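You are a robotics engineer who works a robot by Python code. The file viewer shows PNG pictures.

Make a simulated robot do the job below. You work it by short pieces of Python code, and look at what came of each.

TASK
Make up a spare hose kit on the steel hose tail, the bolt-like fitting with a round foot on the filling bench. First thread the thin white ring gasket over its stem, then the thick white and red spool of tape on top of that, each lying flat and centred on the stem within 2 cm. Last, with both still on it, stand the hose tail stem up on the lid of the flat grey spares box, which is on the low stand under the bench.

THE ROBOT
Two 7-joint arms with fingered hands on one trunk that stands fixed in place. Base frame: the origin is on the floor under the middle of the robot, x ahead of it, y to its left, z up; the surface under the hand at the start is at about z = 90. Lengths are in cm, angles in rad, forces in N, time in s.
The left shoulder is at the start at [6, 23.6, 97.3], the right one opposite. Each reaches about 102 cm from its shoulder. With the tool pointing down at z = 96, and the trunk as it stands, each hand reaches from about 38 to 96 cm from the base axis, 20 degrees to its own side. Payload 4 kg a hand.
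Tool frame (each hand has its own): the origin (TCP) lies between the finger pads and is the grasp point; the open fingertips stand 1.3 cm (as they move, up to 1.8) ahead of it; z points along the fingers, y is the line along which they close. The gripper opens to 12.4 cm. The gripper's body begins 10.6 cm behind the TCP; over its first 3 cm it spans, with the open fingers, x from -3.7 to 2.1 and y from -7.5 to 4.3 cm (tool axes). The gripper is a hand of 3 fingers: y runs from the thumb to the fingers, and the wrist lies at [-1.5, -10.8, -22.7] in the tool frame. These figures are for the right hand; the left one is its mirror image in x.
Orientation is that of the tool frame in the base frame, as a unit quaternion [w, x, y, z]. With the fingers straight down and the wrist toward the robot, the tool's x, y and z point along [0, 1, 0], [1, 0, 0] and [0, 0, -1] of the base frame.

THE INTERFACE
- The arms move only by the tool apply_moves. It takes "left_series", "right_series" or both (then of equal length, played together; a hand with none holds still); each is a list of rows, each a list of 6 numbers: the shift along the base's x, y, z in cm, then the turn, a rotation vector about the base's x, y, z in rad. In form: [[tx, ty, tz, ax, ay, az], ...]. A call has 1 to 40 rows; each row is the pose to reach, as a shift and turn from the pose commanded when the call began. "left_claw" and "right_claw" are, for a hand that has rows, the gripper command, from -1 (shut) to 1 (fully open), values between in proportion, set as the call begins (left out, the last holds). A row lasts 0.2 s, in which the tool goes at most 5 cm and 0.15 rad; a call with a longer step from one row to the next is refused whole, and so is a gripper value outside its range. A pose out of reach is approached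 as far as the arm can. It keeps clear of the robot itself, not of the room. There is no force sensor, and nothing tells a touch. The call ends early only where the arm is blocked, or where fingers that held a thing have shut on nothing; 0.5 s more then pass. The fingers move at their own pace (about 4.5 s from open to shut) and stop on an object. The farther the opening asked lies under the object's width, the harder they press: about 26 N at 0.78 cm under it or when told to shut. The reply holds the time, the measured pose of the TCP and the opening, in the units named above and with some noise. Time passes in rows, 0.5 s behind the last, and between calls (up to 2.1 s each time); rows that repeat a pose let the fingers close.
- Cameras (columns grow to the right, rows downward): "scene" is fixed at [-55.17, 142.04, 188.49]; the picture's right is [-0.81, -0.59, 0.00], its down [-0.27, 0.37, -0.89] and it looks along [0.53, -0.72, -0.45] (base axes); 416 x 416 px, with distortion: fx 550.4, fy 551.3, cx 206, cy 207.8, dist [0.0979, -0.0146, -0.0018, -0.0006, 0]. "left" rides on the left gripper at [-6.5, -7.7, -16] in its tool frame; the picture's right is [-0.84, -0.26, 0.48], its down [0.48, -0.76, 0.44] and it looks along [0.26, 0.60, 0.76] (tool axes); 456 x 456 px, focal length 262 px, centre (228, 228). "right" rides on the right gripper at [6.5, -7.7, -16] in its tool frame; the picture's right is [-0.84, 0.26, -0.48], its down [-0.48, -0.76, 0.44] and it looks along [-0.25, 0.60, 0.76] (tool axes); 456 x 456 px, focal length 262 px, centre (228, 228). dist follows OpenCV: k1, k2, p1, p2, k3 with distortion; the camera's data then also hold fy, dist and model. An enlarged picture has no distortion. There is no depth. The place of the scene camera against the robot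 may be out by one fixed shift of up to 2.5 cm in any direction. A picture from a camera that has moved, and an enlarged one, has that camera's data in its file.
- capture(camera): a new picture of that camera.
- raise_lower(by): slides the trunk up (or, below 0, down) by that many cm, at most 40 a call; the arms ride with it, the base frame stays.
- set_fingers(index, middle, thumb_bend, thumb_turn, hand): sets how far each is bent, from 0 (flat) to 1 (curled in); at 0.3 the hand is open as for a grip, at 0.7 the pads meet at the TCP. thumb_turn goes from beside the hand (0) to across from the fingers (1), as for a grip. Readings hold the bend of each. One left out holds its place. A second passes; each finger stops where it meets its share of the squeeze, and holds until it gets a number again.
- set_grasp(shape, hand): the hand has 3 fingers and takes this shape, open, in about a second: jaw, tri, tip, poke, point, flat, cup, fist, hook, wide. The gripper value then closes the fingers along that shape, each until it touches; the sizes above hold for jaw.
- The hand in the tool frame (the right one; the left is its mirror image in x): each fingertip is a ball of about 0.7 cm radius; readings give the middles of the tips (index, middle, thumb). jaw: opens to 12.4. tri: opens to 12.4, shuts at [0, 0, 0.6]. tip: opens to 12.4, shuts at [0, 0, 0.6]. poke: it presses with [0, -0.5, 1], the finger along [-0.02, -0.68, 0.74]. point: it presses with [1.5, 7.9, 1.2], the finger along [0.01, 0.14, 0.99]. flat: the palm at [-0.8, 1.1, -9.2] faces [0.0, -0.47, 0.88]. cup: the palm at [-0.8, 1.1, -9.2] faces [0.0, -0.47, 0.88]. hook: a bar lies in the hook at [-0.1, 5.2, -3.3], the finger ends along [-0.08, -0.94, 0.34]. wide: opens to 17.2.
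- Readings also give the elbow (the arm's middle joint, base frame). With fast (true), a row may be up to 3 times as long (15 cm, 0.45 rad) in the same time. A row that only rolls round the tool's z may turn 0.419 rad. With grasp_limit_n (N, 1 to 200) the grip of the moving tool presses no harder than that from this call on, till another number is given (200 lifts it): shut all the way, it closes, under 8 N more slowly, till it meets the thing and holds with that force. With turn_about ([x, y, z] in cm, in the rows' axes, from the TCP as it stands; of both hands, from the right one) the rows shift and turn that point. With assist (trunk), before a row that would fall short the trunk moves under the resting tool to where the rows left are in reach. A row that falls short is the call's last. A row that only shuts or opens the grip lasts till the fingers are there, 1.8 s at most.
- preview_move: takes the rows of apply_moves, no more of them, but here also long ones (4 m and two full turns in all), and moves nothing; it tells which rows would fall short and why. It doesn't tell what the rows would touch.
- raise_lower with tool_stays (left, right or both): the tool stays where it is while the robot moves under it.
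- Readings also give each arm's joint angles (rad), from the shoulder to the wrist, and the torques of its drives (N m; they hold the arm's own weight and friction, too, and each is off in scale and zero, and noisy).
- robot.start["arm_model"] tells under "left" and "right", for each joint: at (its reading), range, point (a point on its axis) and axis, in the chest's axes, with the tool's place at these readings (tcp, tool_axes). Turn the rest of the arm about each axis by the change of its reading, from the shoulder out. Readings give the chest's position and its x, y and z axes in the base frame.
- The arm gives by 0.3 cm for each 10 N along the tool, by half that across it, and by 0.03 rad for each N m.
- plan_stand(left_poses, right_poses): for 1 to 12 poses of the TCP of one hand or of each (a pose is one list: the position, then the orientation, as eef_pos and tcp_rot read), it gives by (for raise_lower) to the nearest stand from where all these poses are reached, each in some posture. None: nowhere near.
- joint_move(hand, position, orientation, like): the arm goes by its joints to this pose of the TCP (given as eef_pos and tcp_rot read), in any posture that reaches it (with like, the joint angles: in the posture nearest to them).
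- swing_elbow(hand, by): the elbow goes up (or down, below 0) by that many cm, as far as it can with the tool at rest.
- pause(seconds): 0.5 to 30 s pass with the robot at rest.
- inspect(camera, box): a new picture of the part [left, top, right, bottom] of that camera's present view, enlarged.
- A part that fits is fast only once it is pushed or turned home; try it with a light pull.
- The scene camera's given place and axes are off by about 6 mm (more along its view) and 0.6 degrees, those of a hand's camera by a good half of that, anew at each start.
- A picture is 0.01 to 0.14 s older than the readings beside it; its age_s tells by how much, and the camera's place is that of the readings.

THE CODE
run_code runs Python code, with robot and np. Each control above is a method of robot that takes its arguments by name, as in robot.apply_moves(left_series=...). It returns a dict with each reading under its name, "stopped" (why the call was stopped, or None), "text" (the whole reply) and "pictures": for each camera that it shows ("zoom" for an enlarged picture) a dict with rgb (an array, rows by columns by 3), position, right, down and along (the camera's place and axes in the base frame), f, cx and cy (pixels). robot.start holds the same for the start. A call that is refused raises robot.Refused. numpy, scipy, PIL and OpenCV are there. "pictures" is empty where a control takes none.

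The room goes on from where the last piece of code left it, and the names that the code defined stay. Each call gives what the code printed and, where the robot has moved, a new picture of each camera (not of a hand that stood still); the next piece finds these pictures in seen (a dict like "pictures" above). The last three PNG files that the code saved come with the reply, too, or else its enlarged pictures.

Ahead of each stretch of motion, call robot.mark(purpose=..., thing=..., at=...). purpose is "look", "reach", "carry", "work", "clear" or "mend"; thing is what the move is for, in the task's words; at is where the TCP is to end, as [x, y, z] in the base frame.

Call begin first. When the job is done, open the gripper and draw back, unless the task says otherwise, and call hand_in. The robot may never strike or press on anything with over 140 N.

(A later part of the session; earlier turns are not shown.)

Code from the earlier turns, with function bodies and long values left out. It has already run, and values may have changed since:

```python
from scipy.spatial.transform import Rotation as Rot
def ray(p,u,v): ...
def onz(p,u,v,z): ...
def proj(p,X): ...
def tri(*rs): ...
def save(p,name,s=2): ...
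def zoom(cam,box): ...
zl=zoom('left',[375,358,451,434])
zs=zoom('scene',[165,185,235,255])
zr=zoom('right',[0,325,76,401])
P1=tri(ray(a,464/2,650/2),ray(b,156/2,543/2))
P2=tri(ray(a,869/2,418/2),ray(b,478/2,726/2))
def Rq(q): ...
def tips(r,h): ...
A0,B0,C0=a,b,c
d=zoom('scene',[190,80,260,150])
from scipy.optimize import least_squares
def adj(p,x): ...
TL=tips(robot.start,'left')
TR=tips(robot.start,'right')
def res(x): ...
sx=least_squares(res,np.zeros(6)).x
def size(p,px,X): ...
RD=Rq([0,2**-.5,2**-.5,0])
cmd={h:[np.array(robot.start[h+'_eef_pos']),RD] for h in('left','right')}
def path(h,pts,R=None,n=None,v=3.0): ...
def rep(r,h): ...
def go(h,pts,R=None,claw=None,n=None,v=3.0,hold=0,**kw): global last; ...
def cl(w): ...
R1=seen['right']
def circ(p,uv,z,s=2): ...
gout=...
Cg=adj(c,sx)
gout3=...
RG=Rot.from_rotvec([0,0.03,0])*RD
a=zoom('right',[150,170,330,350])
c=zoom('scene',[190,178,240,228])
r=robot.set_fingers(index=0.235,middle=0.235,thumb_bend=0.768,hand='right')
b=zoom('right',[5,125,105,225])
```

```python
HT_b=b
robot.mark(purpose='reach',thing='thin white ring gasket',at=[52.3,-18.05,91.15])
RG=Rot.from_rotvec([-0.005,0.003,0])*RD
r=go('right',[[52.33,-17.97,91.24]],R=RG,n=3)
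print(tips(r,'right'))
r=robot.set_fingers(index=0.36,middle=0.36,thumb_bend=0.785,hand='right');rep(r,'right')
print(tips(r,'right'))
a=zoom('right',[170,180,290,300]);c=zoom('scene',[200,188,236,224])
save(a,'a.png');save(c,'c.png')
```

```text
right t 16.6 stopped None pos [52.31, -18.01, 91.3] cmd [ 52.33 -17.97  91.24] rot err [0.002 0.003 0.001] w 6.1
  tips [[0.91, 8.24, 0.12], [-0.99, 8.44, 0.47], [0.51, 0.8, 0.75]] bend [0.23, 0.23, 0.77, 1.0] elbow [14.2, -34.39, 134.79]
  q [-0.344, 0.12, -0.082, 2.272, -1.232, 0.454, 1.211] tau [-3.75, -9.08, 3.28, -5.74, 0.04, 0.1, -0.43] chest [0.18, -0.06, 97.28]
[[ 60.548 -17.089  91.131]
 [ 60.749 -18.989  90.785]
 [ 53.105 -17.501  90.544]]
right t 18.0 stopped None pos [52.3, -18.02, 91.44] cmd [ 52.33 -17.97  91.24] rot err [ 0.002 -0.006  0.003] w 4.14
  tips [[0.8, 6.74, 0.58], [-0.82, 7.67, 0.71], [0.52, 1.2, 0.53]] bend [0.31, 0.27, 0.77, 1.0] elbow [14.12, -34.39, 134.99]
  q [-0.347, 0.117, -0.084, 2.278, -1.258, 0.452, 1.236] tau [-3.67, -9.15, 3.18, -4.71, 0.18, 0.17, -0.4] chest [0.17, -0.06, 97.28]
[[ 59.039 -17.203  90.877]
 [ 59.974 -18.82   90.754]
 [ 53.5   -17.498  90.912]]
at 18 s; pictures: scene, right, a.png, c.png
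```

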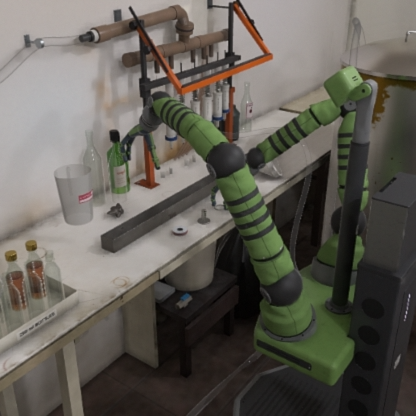

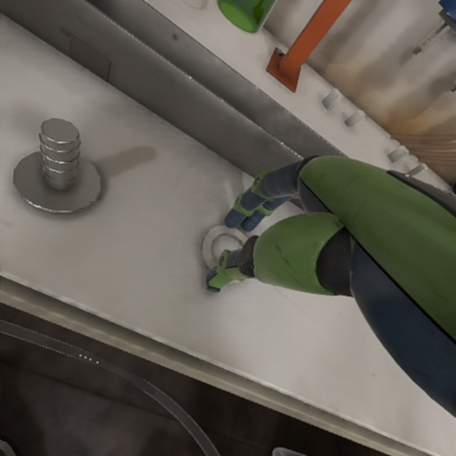

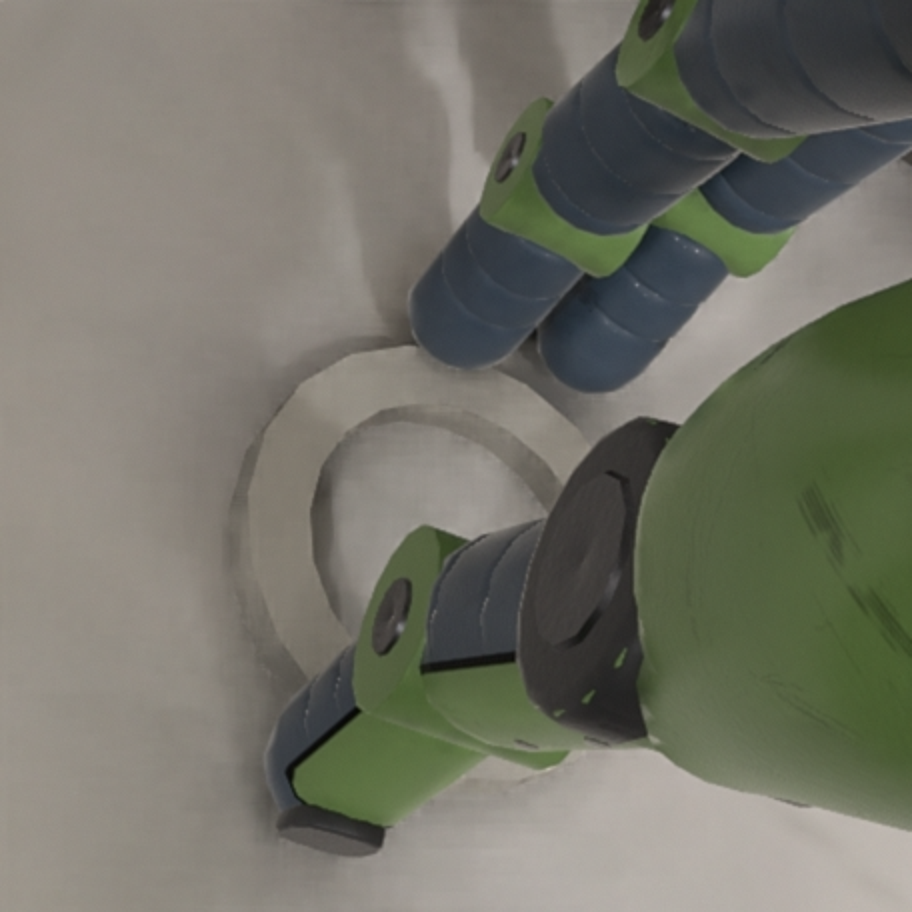

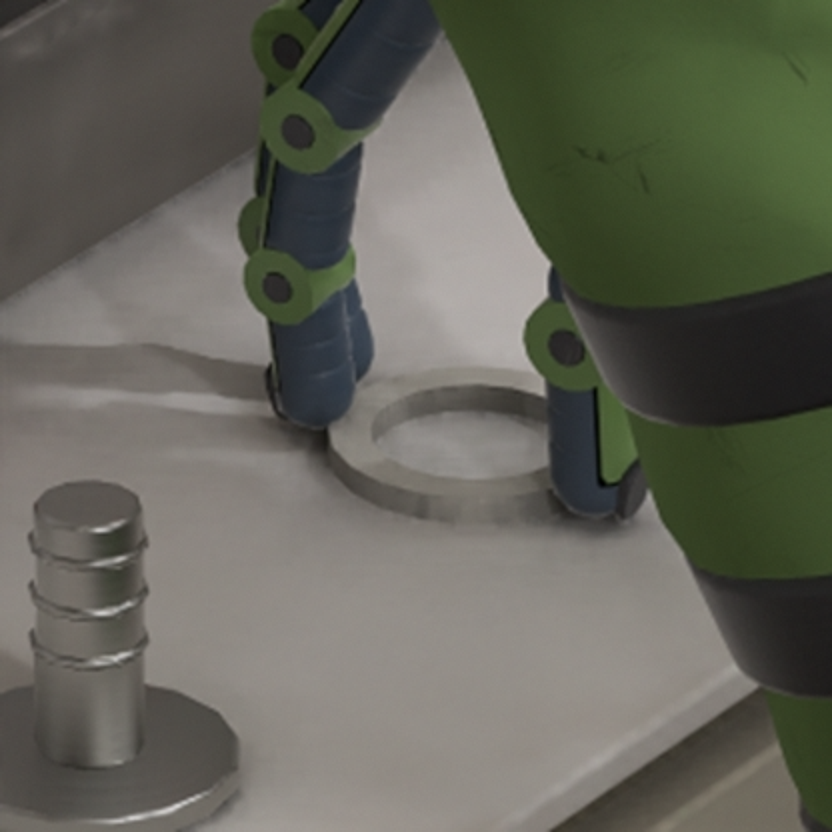

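```python
robot.mark(purpose='mend',thing='thin white ring gasket',at=[52.3,-18.1,91.35])
r=robot.set_fingers(index=0.27,thumb_bend=0.765,hand='right');rep(r,'right')
RG=Rot.from_rotvec([-0.085,0.012,0])*RD
r=go('right',[[52.33,-18.1,91.33]],R=RG,n=3,grasp_limit_n=6)
print(tips(r,'right'))
a=zoom('right',[170,180,290,300]);c=zoom('scene',[200,188,236,224])
save(a,'a.png');save(c,'c.png')
```

```text
right t 18.9 stopped None pos [52.32, -18.03, 91.44] cmd [ 52.33 -17.97  91.24] rot err [ 0.004 -0.007  0.003] w 5.17
  tips [[0.97, 7.45, 0.35], [-0.77, 7.4, 0.7], [0.49, 0.82, 0.7]] bend [0.27, 0.28, 0.76, 1.0] elbow [14.12, -34.39, 134.99]
  q [-0.347, 0.117, -0.084, 2.279, -1.264, 0.452, 1.241] tau [-3.82, -8.45, 2.97, -4.29, 0.18, 0.21, -0.34] chest [0.18, -0.06, 97.28]
right t 19.8 stopped None pos [52.25, -18.16, 91.57] cmd [ 52.33 -18.1   91.33] rot err [ 0.009 -0.006  0.007] w 5.14
  tips [[0.97, 7.45, 0.35], [-0.74, 7.34, 0.7], [0.49, 0.82, 0.7]] bend [0.27, 0.28, 0.76, 1.0] elbow [14.44, -33.86, 134.68]
  q [-0.372, 0.136, -0.07, 2.265, -1.278, 0.532, 1.237] tau [-4.01, -8.82, 3.01, -5.67, 0.2, 0.33, -0.43] chest [0.18, -0.06, 97.27]
[[ 59.691 -17.169  91.103]
 [ 59.591 -18.901  90.885]
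 [ 53.063 -17.719  90.83 ]]
at 20 s; pictures: scene, right, a.png, c.png
```

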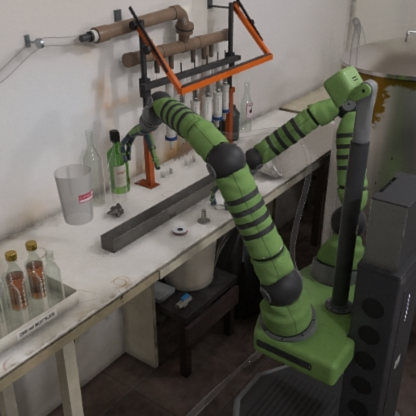

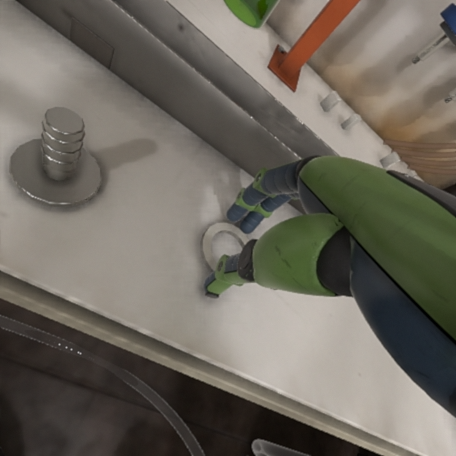

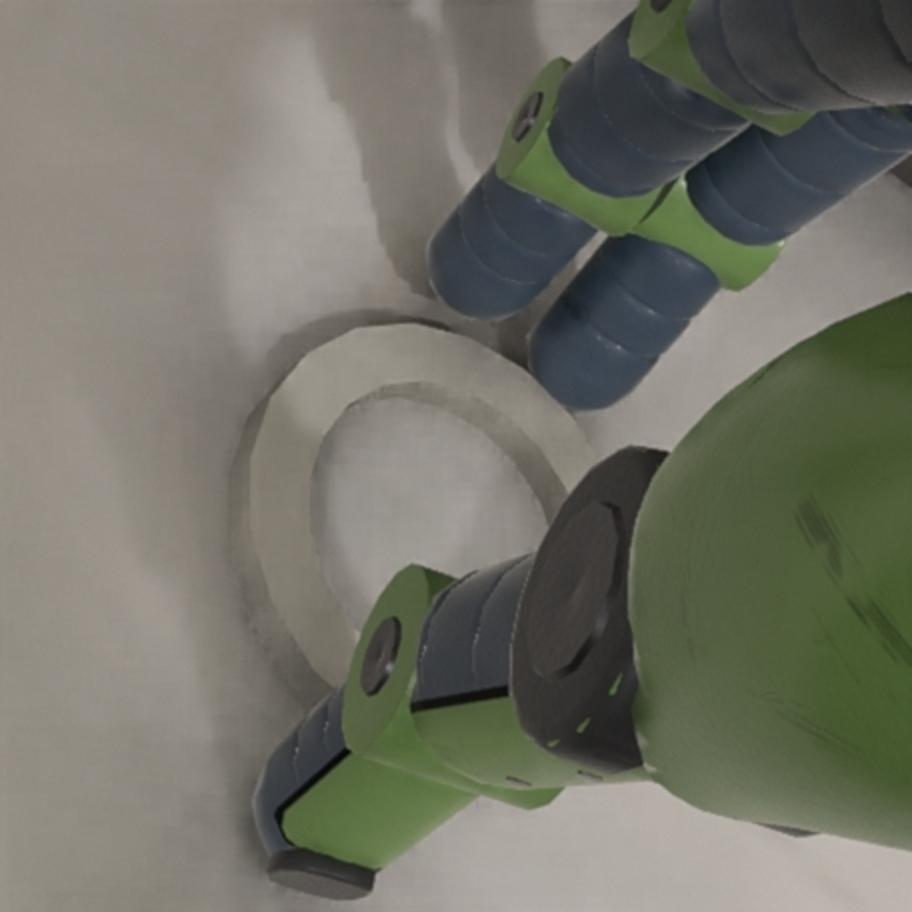

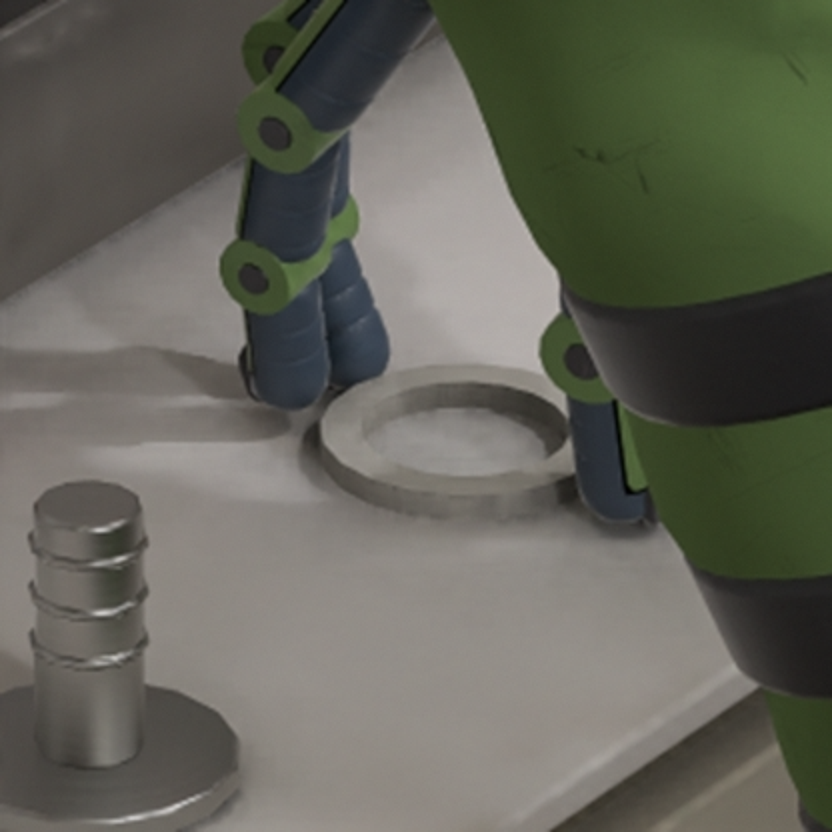

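```python
r=robot.set_fingers(index=0.34,middle=0.34,thumb_bend=0.79,hand='right');rep(r,'right')
print(tips(r,'right'))
a=zoom('right',[170,180,290,300]);c=zoom('scene',[200,188,236,224])
save(a,'a.png');save(c,'c.png')
```

```text
right t 20.7 stopped None pos [52.24, -18.18, 91.56] cmd [ 52.33 -18.1   91.33] rot err [ 0.007 -0.005  0.004] w 4.17
  tips [[0.78, 6.88, 0.52], [-0.92, 7.02, 0.75], [0.63, 1.21, 0.56]] bend [0.3, 0.29, 0.77, 1.0] elbow [14.44, -33.86, 134.68]
  q [-0.372, 0.136, -0.07, 2.264, -1.274, 0.534, 1.234] tau [-3.52, -8.93, 3.01, -5.39, 0.19, 0.28, -0.5] chest [0.18, -0.06, 97.27]
[[ 59.113 -17.416  90.931]
 [ 59.259 -19.128  90.833]
 [ 53.443 -17.591  90.944]]
at 21 s; pictures: scene, right, a.png, c.png
```

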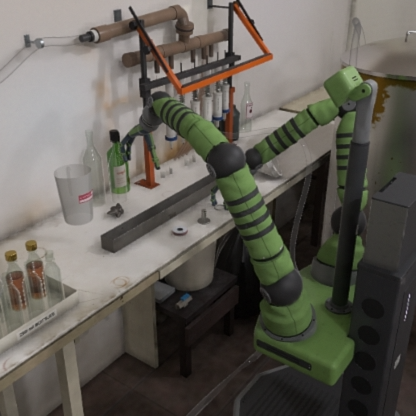

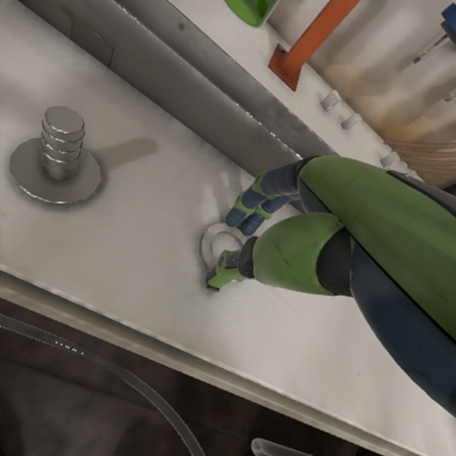

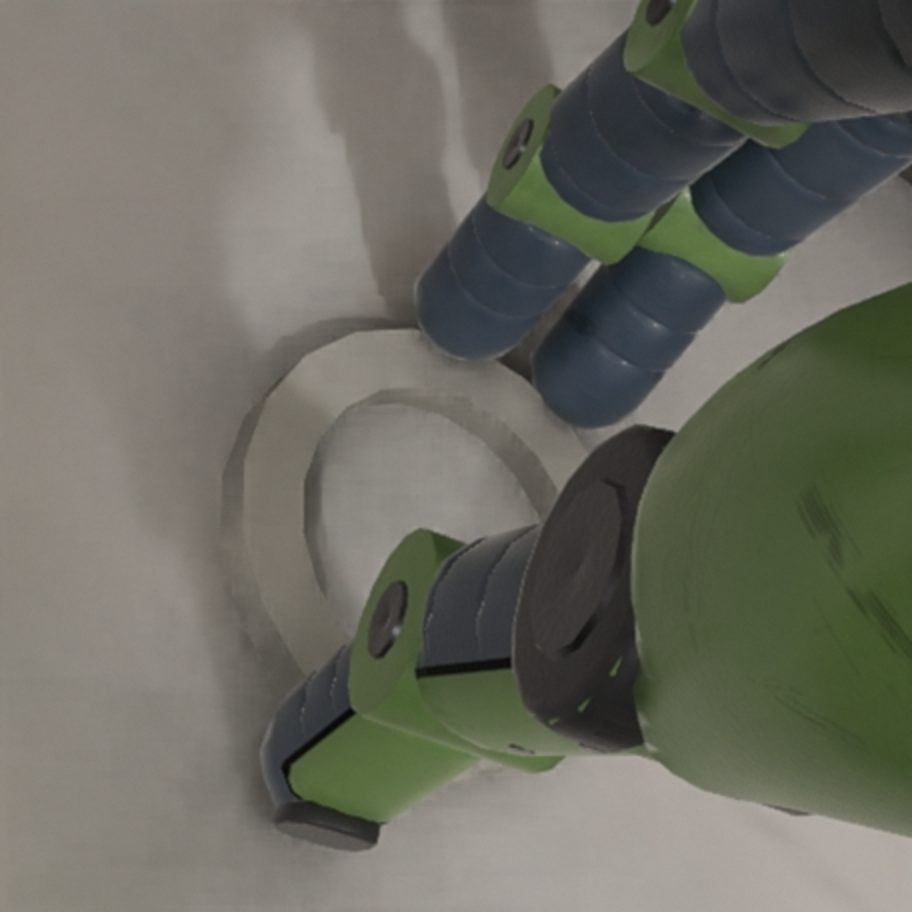

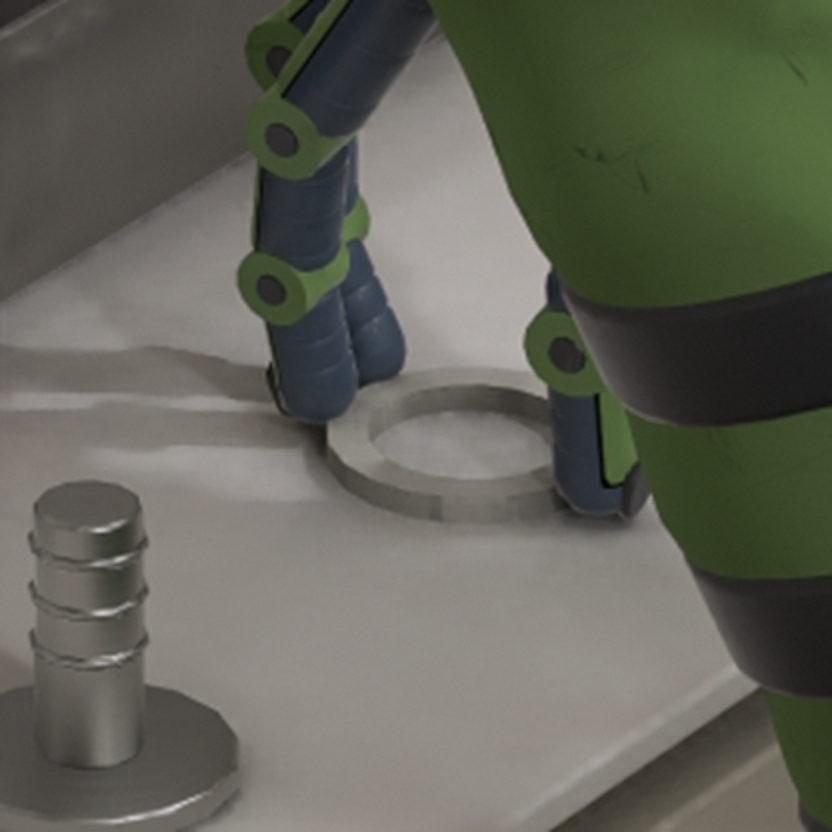

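```python
def cc(T):
    Am=np.c_[2*T[:,:2],np.ones(3)];k=np.linalg.solve(Am,(T[:,:2]**2).sum(1));return k[:2],np.sqrt(k[2]+k[0]**2+k[1]**2)
print(cc(tips(r,'right')))
r=go('right',[[52.33,-18.1,91.0]],n=2)
print(tips(r,'right'),cc(tips(r,'right')))
a=zoom('right',[170,180,290,300]);c=zoom('scene',[200,188,236,224])
save(a,'a.png');save(c,'c.png')
```

```text
(array([ 56.309, -18.517]), np.float64(3.012018171048347))
right t 21.6 stopped None pos [52.27, -17.98, 91.38] cmd [ 52.33 -18.1   91.  ] rot err [ 0.003 -0.012  0.002] w 4.2
  tips [[0.8, 6.78, 0.45], [-0.86, 6.96, 0.71], [0.63, 1.04, 0.66]] bend [0.3, 0.3, 0.77, 1.0] elbow [14.76, -33.83, 134.96]
  q [-0.377, 0.14, -0.072, 2.267, -1.3, 0.536, 1.264] tau [-2.61, -6.7, 1.54, -4.0, 0.04, 0.7, -0.41] chest [0.13, 0.13, 97.27]
[[ 59.049 -17.21   90.866]
 [ 59.231 -18.885  90.742]
 [ 53.309 -17.405  90.671]] (array([ 56.215, -18.366]), np.float64(3.0606944955316244))
at 22 s; pictures: scene, a.png, c.png
```

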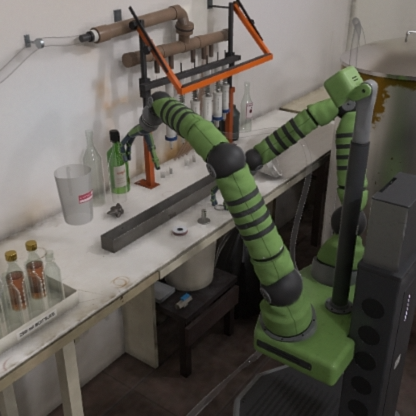

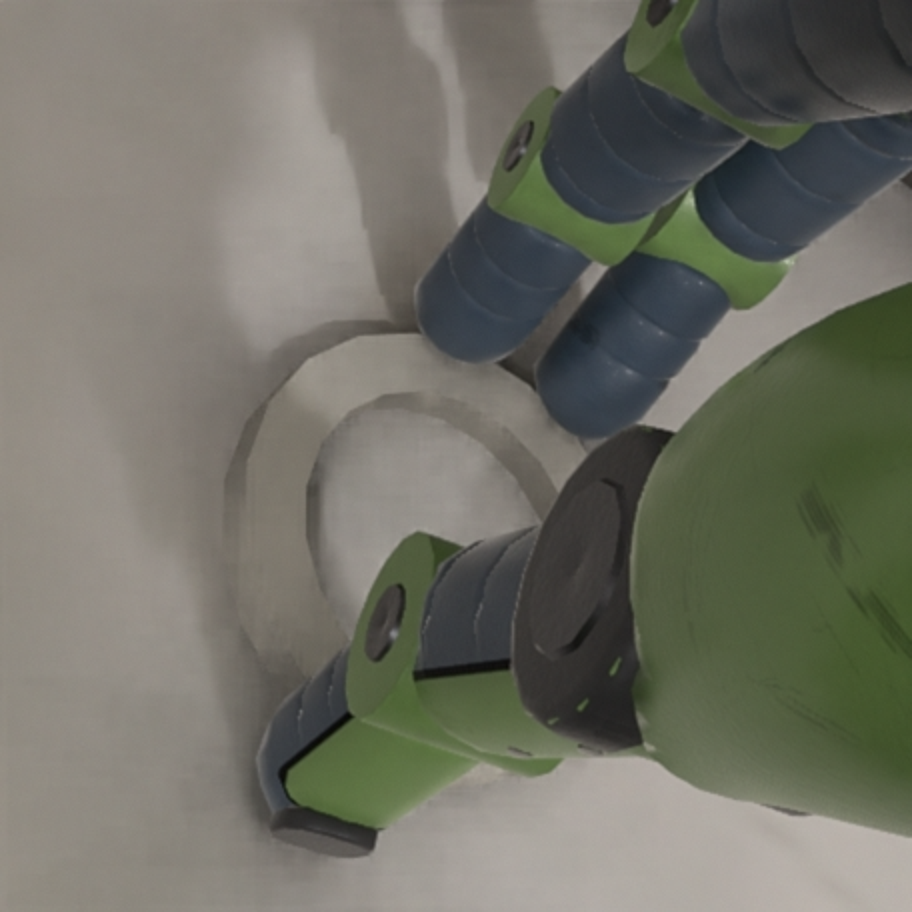

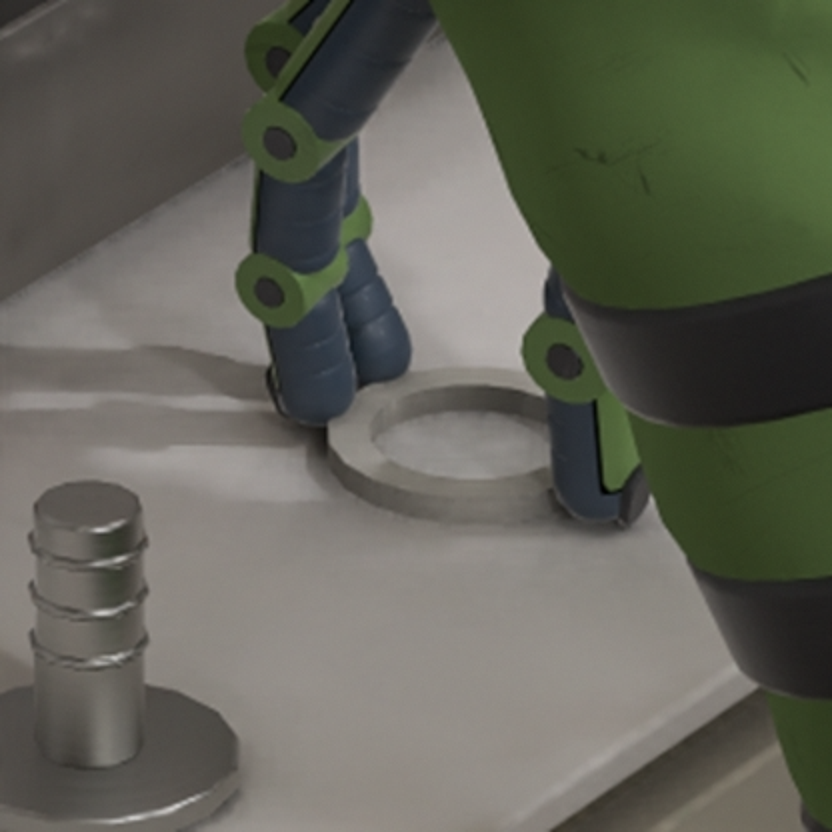

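```python
robot.mark(purpose='carry',thing='thin white ring gasket',at=[50.8,-4.8,91.9])
r=go('right',[[52.33,-18.1,92.8]],n=5)
print(tips(r,'right'),cc(tips(r,'right')))
a=zoom('right',[170,180,290,300]);c=zoom('scene',[200,188,236,224])
save(a,'a.png');save(c,'c.png')
```

```text
right t 23.2 stopped None pos [52.4, -17.98, 92.91] cmd [ 52.33 -18.1   92.8 ] rot err [ 0.002  0.001 -0.001] w 3.56
  tips [[0.81, 6.4, 0.57], [-1.02, 6.94, 0.72], [0.57, 1.52, 0.47]] bend [0.32, 0.3, 0.79, 1.0] elbow [14.33, -34.23, 134.76]
  q [-0.377, 0.122, -0.056, 2.239, -1.206, 0.571, 1.171] tau [-4.52, -10.63, 3.82, -6.45, -0.18, 0.07, -0.36] chest [0.17, 0.11, 97.26]
[[ 58.793 -17.233  92.193]
 [ 59.329 -19.07   92.19 ]
 [ 53.914 -17.454  92.375]] (array([ 56.425, -18.921]), np.float64(2.9079347382786125))
at 23 s; pictures: scene, right, a.png, c.png
```

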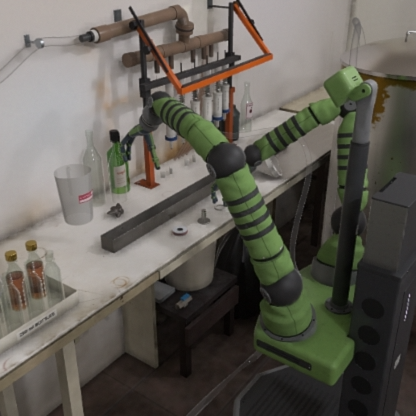

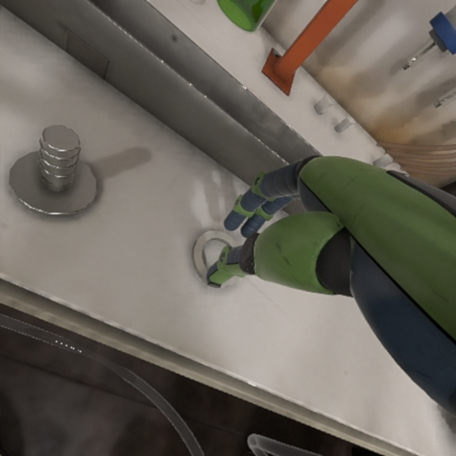

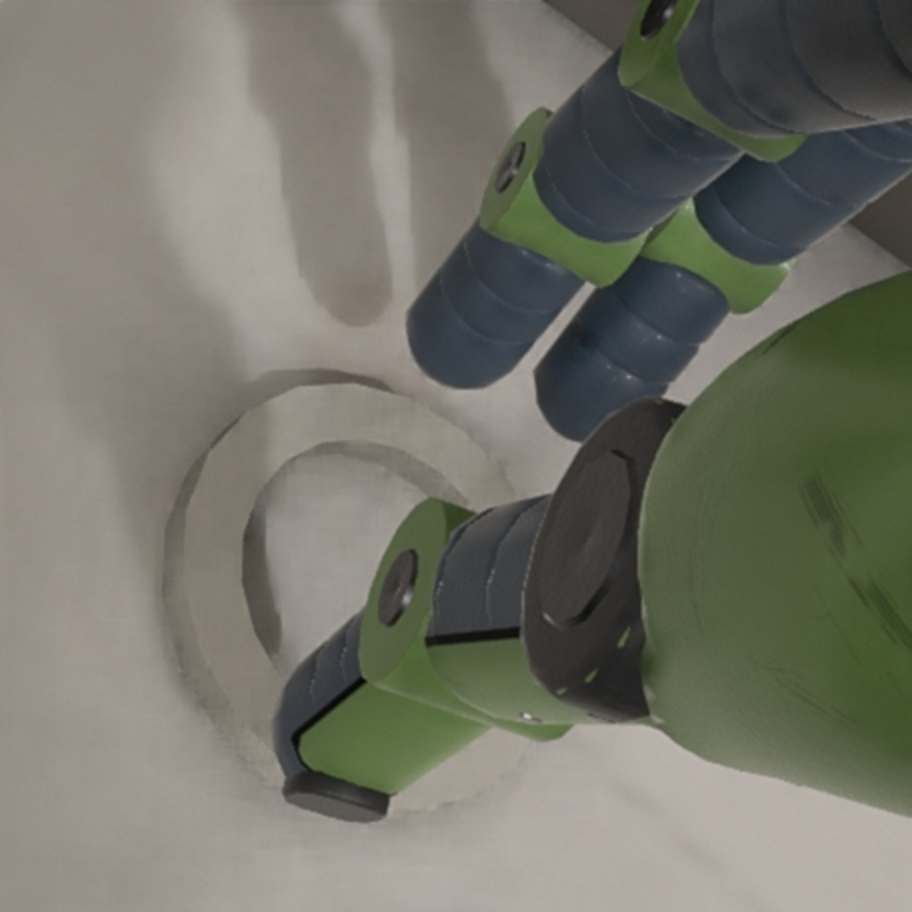

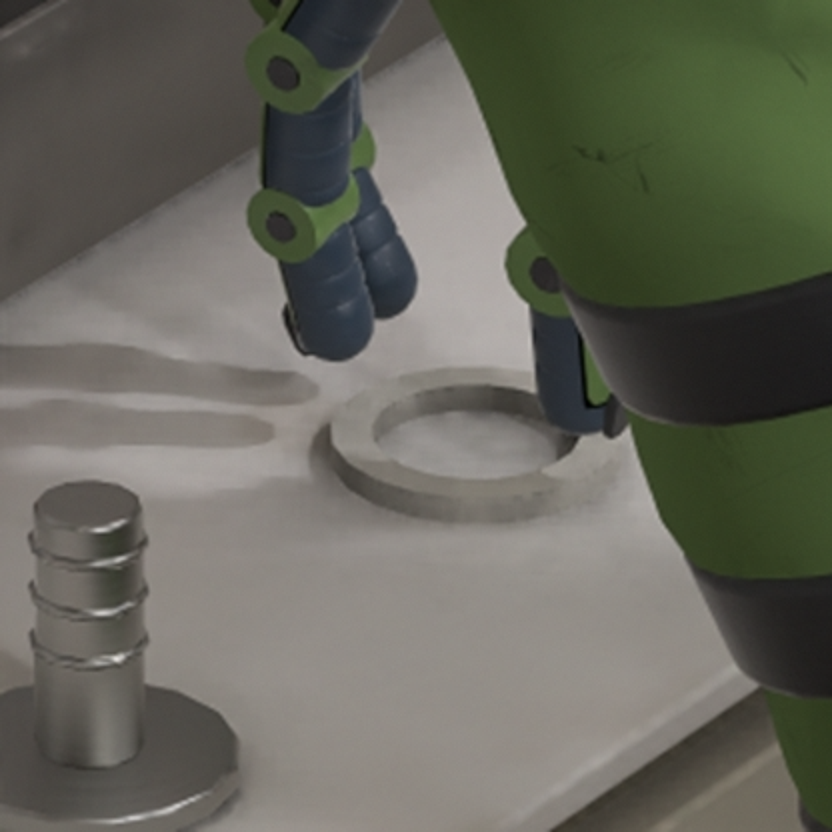

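```python
cur=r
a2=zoom('right',[185,190,265,270]);b2=zoom('right',[5,120,105,220]);p2=zoom('right',[245,35,321,111])
save(a2,'a.png');save(b2,'b.png');save(p2,'c.png')
g4=[(325,383),(275,398),(232,429),(203,472),(187,530),(187,600),(375,388),(425,409),(473,443),(510,487),(392,812),(450,808)]
print(circ(a,g4,90.5),onz(adj(c,sx),477/2,432/2,90.5))
print(proj(a2,tips(r,'right'))*2,proj(adj(c,sx),tips(r,'right'))*2)
```

```text
(array([ 55.704, -18.015,  90.5  ]), np.float64(2.4673594943009376), np.float64(0.017463806689295844)) [ 56.421 -18.189  90.5  ]
[[552.155 313.387]
 [753.831 386.763]
 [408.313 872.785]] [[332.332 327.688]
 [368.714 281.408]
 [574.383 388.812]]
at 23 s; pictures: a.png, b.png, c.png
```

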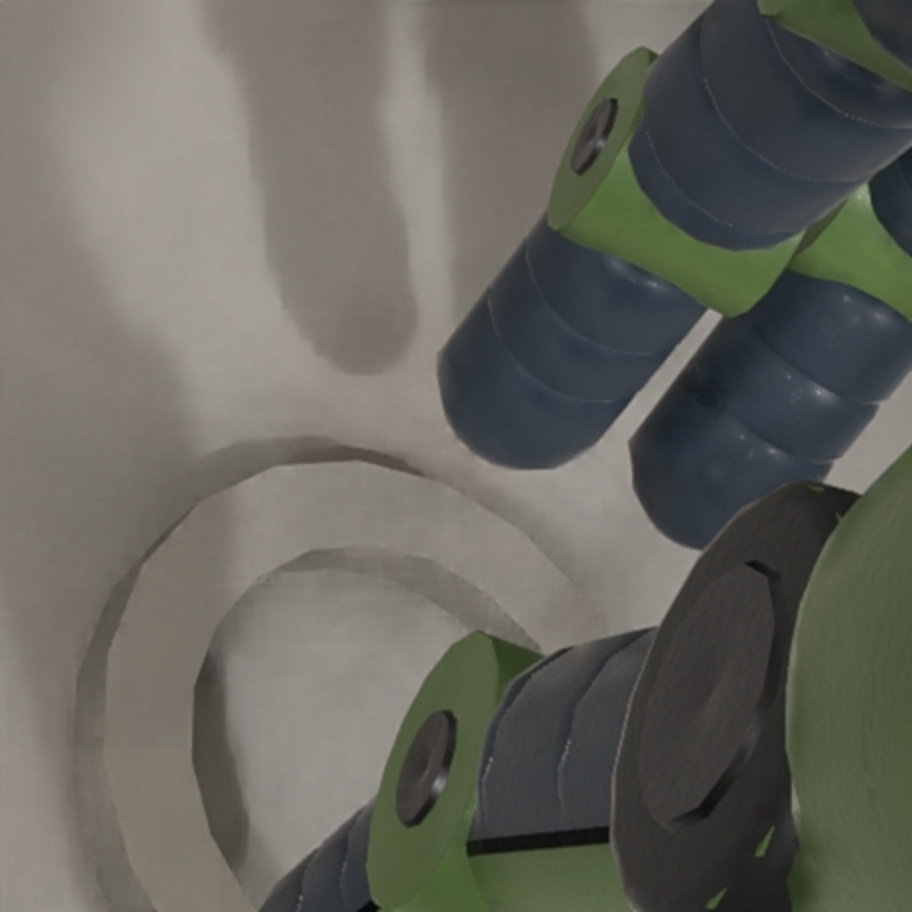

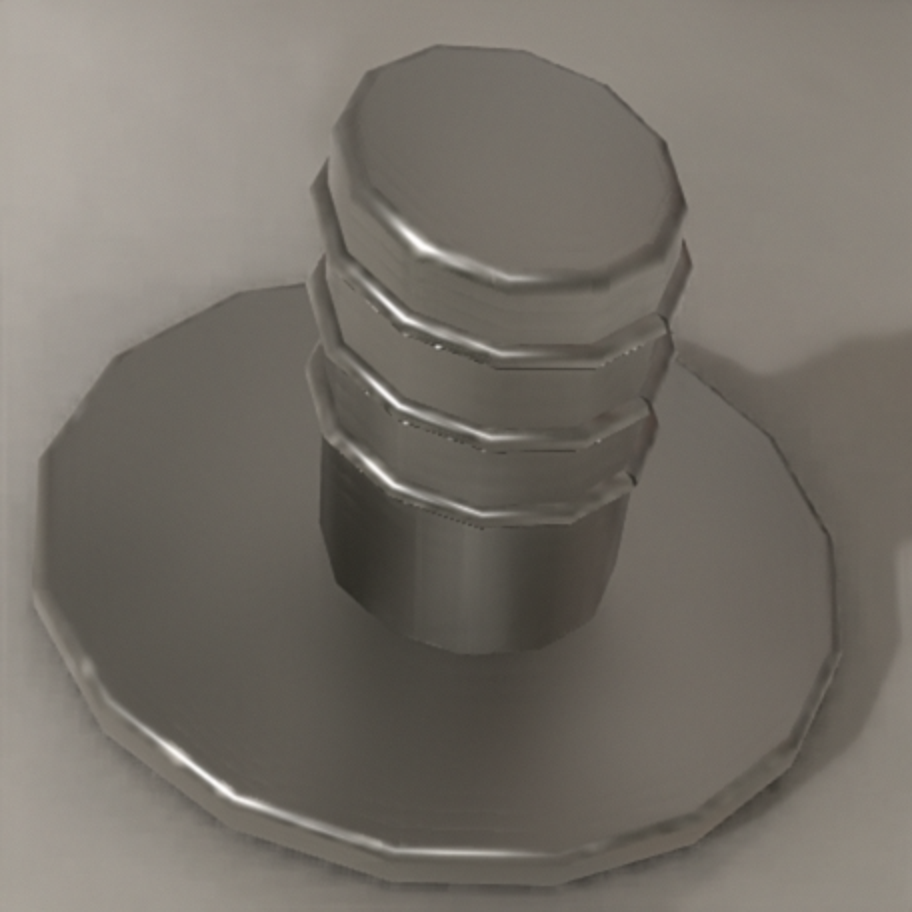

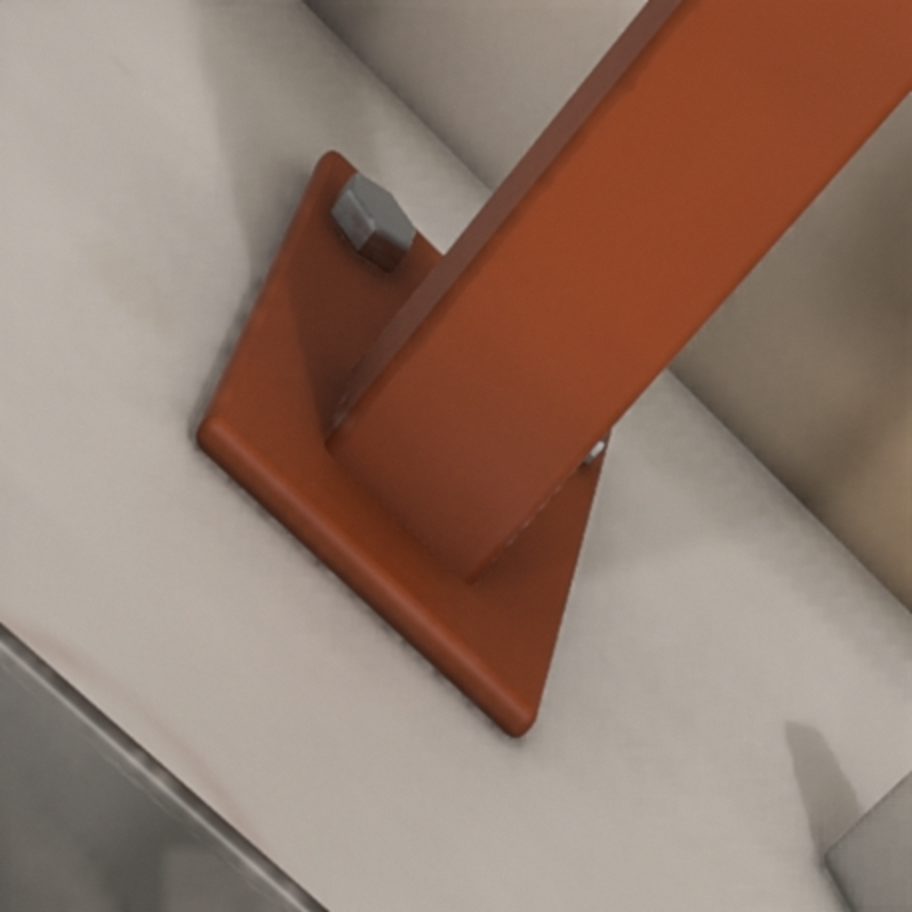

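```python
def adjc(p,x):
    # correction given in the camera's own axes
    M=np.c_[p['right'],p['down'],p['along']];q=dict(p)
    q['position']=np.array(p['position'])+M@x[:3];M2=M@Rot.from_rotvec(x[3:6]).as_matrix()
    q['right'],q['down'],q['along']=M2.T
    return q
def sub(p,box):
    s=456/(box[2]-box[0]);q=dict(p);q['f']=p['f']*s;q['cx']=(p['cx']-box[0])*s;q['cy']=(p['cy']-box[1])*s;return q
Ra=sub(R1,[148,275,228,355]);Rb=sub(R1,[0,225,80,305])
Tc=tips(cur,'right')
names=['P1','P2','top','g0','g1','sp']
X0=dict(P1=P1[0],P2=P2[0],top=[54.8,-5,95],g0=[56.9,-18,90.5],g1=[56.4,-18.2,90.5],sp=[57,6.7,91.4])
pobs=[('l',A0,'P1',(464,650),.08),('l',A0,'P2',(869,418),.08),('r',B0,'P1',(156,543),.08),('r',B0,'P2',(478,726),.08),
('s',C0,'P1',(428,460),.06),('s',C0,'P2',(534,405),.06),('r',p2,'P1',(206,430),.08),('r',p2,'P2',(522,722),.08),
('s',zs,'top',(461,294),.04),('r',Rb,'top',(135,190),.06),('r',HT_b,'top',(450,172),.06),('r',b2,'top',(508,164),.06),
('s',zs,'g0',(644,253),.04),('s',c,'g1',(477,432),.04),('s',zs,'sp',(176,525),.04),('l',zl,'sp',(468,468),.06),
('r',a2,Tc[0],(535,372),.12),('r',a2,Tc[1],(725,455),.12),('s',c,Tc[0],(335,322),.12),('s',c,Tc[1],(380,281),.12),('s',c,Tc[2],(578,395),.15),
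('s',C0,TL[0],(168,106),.12),('s',C0,TL[1],(128,124),.12),('s',C0,TL[2],(503,214),.15),('s',d,TR[2],(571,584),.15)]
footb=[(268,323),(145,388),(75,490),(67,608),(130,728),(245,810),(395,853),(575,858),(720,805),(806,730),(840,640),(830,530),(768,432),(668,358)]
footb2=[(242,292),(118,355),(42,460),(35,590),(95,700),(222,805),(385,860),(560,866),(710,820),(802,745),(838,655),(832,545),(772,435)]
cobs=[('r',Ra,'g0',gout,0),('r',zr,'g0',[(8,233),(84,274),(131,337),(147,414),(132,499),(88,587)],0),('r',a,'g1',g4,0),('r',HT_b,'foot',footb,1),('r',b2,'foot',footb2,1)]
def unpack(x):
    cam=dict(s=x[0:6],r=x[6:12],l=x[12:18]);X={n:x[18+3*i:21+3*i] for i,n in enumerate(names)}
    X['foot']=np.r_[X['top'][:2],x[-3]];return cam,X,x[-2:]
def res(x):
    cam,X,RR=unpack(x);out=[]
    for k,p,n,uv,sg in pobs:
        q=adjc(p,cam[k]);P=X[n] if isinstance(n,str) else n
        out+=list((proj(q,P)[0]-np.array(uv)/2)*((P-q['position'])@q['along'])/q['f']/sg)
    for k,p,n,uv,i in cobs:
        q=adjc(p,cam[k]);P=X[n]
        out+=[(np.linalg.norm(onz(q,u/2,v/2,P[2])-P)-RR[i])/(.05*np.sqrt(len(uv)/3)) for u,v in uv]
    out+=list(x[0:3]/1.5)+list(x[3:6]/.008)+list(x[6:9]/.3)+list(x[9:12]/.005)+list(x[12:15]/.3)+list(x[15:18]/.005)
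    out+=[(X['g0'][2]-X['g1'][2])/.01,(X['P1'][2]-X['P2'][2])/.02,(X['g0'][2]-X['foot'][2]-.1)/.1,(X['P1'][2]-X['g0'][2]+.1)/.15]
    return np.array(out)
x0=np.r_[np.zeros(18),np.concatenate([X0[n] for n in names]),90.4,2.5,2.5]
sol=least_squares(res,x0);CAM,XX,RR=unpack(sol.x);print(CAM,XX,RR,sol.cost);print(res(sol.x)[:50])
```

```text
{'s': array([-0.582, -0.668, -0.456,  0.002, -0.   ,  0.005]), 'r': array([ 0.191, -0.34 , -0.017,  0.005,  0.002,  0.003]), 'l': array([-0.124,  0.004,  0.101, -0.002, -0.004, -0.001])} {'P1': array([ 90.253, -14.863,  90.355]), 'P2': array([ 90.266, -20.676,  90.356]), 'top': array([55.005, -4.912, 95.03 ]), 'g0': array([ 57.088, -17.992,  90.498]), 'g1': array([ 56.349, -18.073,  90.497]), 'sp': array([57.136,  6.907, 91.348]), 'foot': array([55.005, -4.912, 90.407])} [2.509 2.517] 22.302269766352445
[-0.082 -0.41  -0.139  0.377 -0.427  0.361 -0.051 -0.106 -0.024 -0.067
 -0.191 -0.049  0.25  -0.19   0.41   0.474 -0.816  0.02  -0.169  2.046
 -0.414  0.665  1.752 -1.725 -0.643  0.087  1.656  0.197 -0.077  0.007
  0.083  0.027 -0.943  0.042 -0.15  -0.748  0.269  0.396 -0.972 -0.338
  0.05  -1.136  0.279 -0.109  0.254  0.629  0.205 -0.752  0.008  0.246]
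at 23 s; pictures: none, as the robot has not moved
```

```python
def cz(cam,box): return adjc(zoom(cam,box),CAM[cam[0]])
robot.mark(purpose='mend',thing='thin white ring gasket',at=[52.2,-18.8,91.35])
r=robot.set_fingers(index=0.25,middle=0.17,thumb_bend=0.762,hand='right');rep(r,'right')
RG=Rot.from_rotvec([-0.085,0.035,0])*RD
r=go('right',[[52.17,-18.85,92.1],[52.17,-18.88,91.28]],R=RG,n=5)
print(tips(r,'right'))
a=cz('right',[170,180,290,300]);c=cz('scene',[200,188,236,224])
save(a,'a.png');save(c,'c.png')
```

```text
right t 24.5 stopped None pos [52.4, -17.96, 92.89] cmd [ 52.33 -18.1   92.8 ] rot err [0.002 0.001 0.001] w 5.66
  tips [[0.81, 7.89, 0.21], [-0.94, 8.54, 0.3], [0.52, 0.72, 0.64]] bend [0.25, 0.22, 0.76, 1.0] elbow [14.33, -34.23, 134.76]
  q [-0.377, 0.122, -0.056, 2.239, -1.208, 0.569, 1.173] tau [-4.15, -10.23, 3.82, -6.84, -0.15, -0.04, -0.36] chest [0.17, 0.11, 97.26]
right t 26.1 stopped None pos [52.11, -18.61, 91.82] cmd [ 52.17 -18.88  91.28] rot err [-0.003 -0.001  0.002] w 5.7
  tips [[0.81, 7.89, 0.21], [-0.96, 9.62, 0.22], [0.54, 0.68, 0.76]] bend [0.25, 0.18, 0.35, 1.0] elbow [14.65, -33.85, 134.96]
  q [-0.36, 0.133, -0.068, 2.248, -1.201, 0.552, 1.15] tau [-2.43, -6.16, 2.3, -4.78, 0.02, -0.16, -0.39] chest [0.09, 0.12, 97.28]
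[[ 59.986 -17.822  91.272]
 [ 61.72  -19.586  91.358]
 [ 52.762 -18.139  90.993]]
at 26 s; pictures: scene, right, a.png, c.png
```

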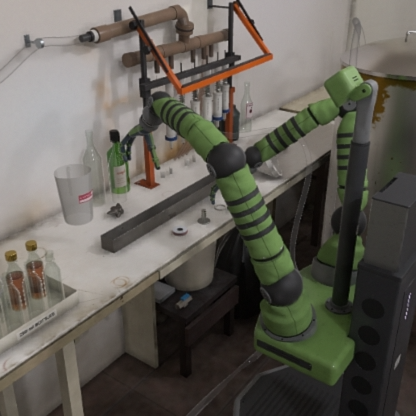

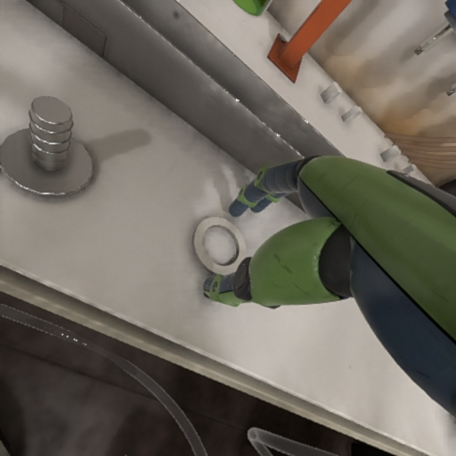

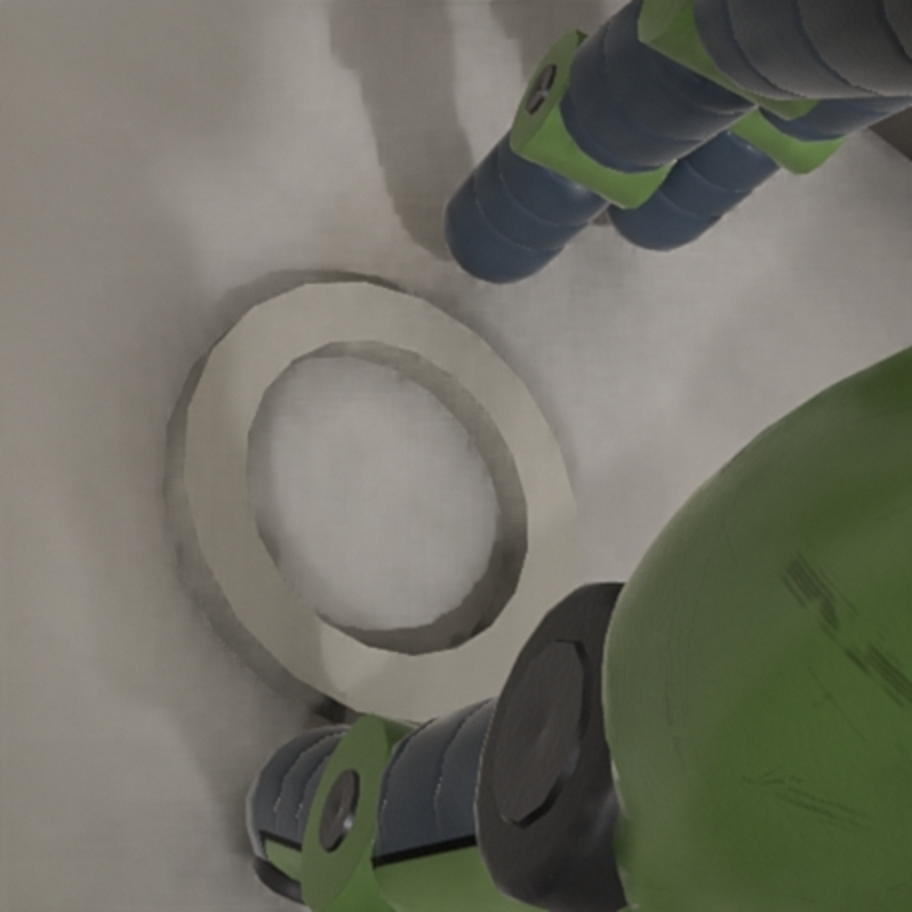

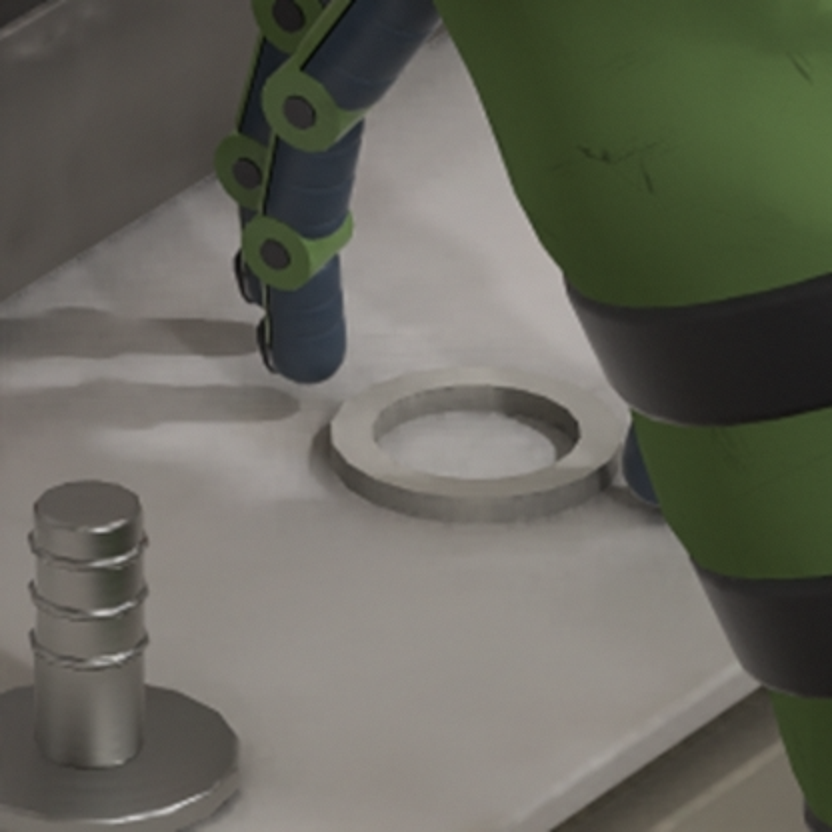

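```python
g5=[(310,292),(362,282),(420,297),(474,330),(524,382),(558,447),(577,520),(256,305),(212,345),(188,402),(184,470),(202,548),(236,618),(289,674),(350,708)]
print(circ(a,g5,90.5))
r=go('right',[[52.17,-18.92,91.8]],n=2)
print(tips(r,'right'))
a=cz('right',[170,180,320,330]);c=cz('scene',[200,188,236,224])
save(a,'a.png');save(c,'c.png')
```

```text
(array([ 56.431, -18.11 ,  90.5  ]), np.float64(2.5350485983043387), np.float64(0.02989773141170107))
right t 26.8 stopped None pos [52.14, -18.88, 91.75] cmd [ 52.17 -18.92  91.8 ] rot err [-0.003  0.002  0.001] w 5.58
  tips [[0.81, 7.89, 0.21], [-0.87, 9.81, 0.17], [0.53, 0.8, 0.74]] bend [0.25, 0.17, 0.85, 1.0] elbow [14.65, -33.85, 134.96]
  q [-0.358, 0.131, -0.066, 2.244, -1.196, 0.555, 1.143] tau [-4.03, -10.77, 3.49, -6.52, -0.24, 0.04, -0.34] chest [0.18, 0.11, 97.24]
[[ 60.015 -18.093  91.18 ]
 [ 61.94  -19.763  91.296]
 [ 52.911 -18.417  90.938]]
at 27 s; pictures: scene, a.png, c.png
```

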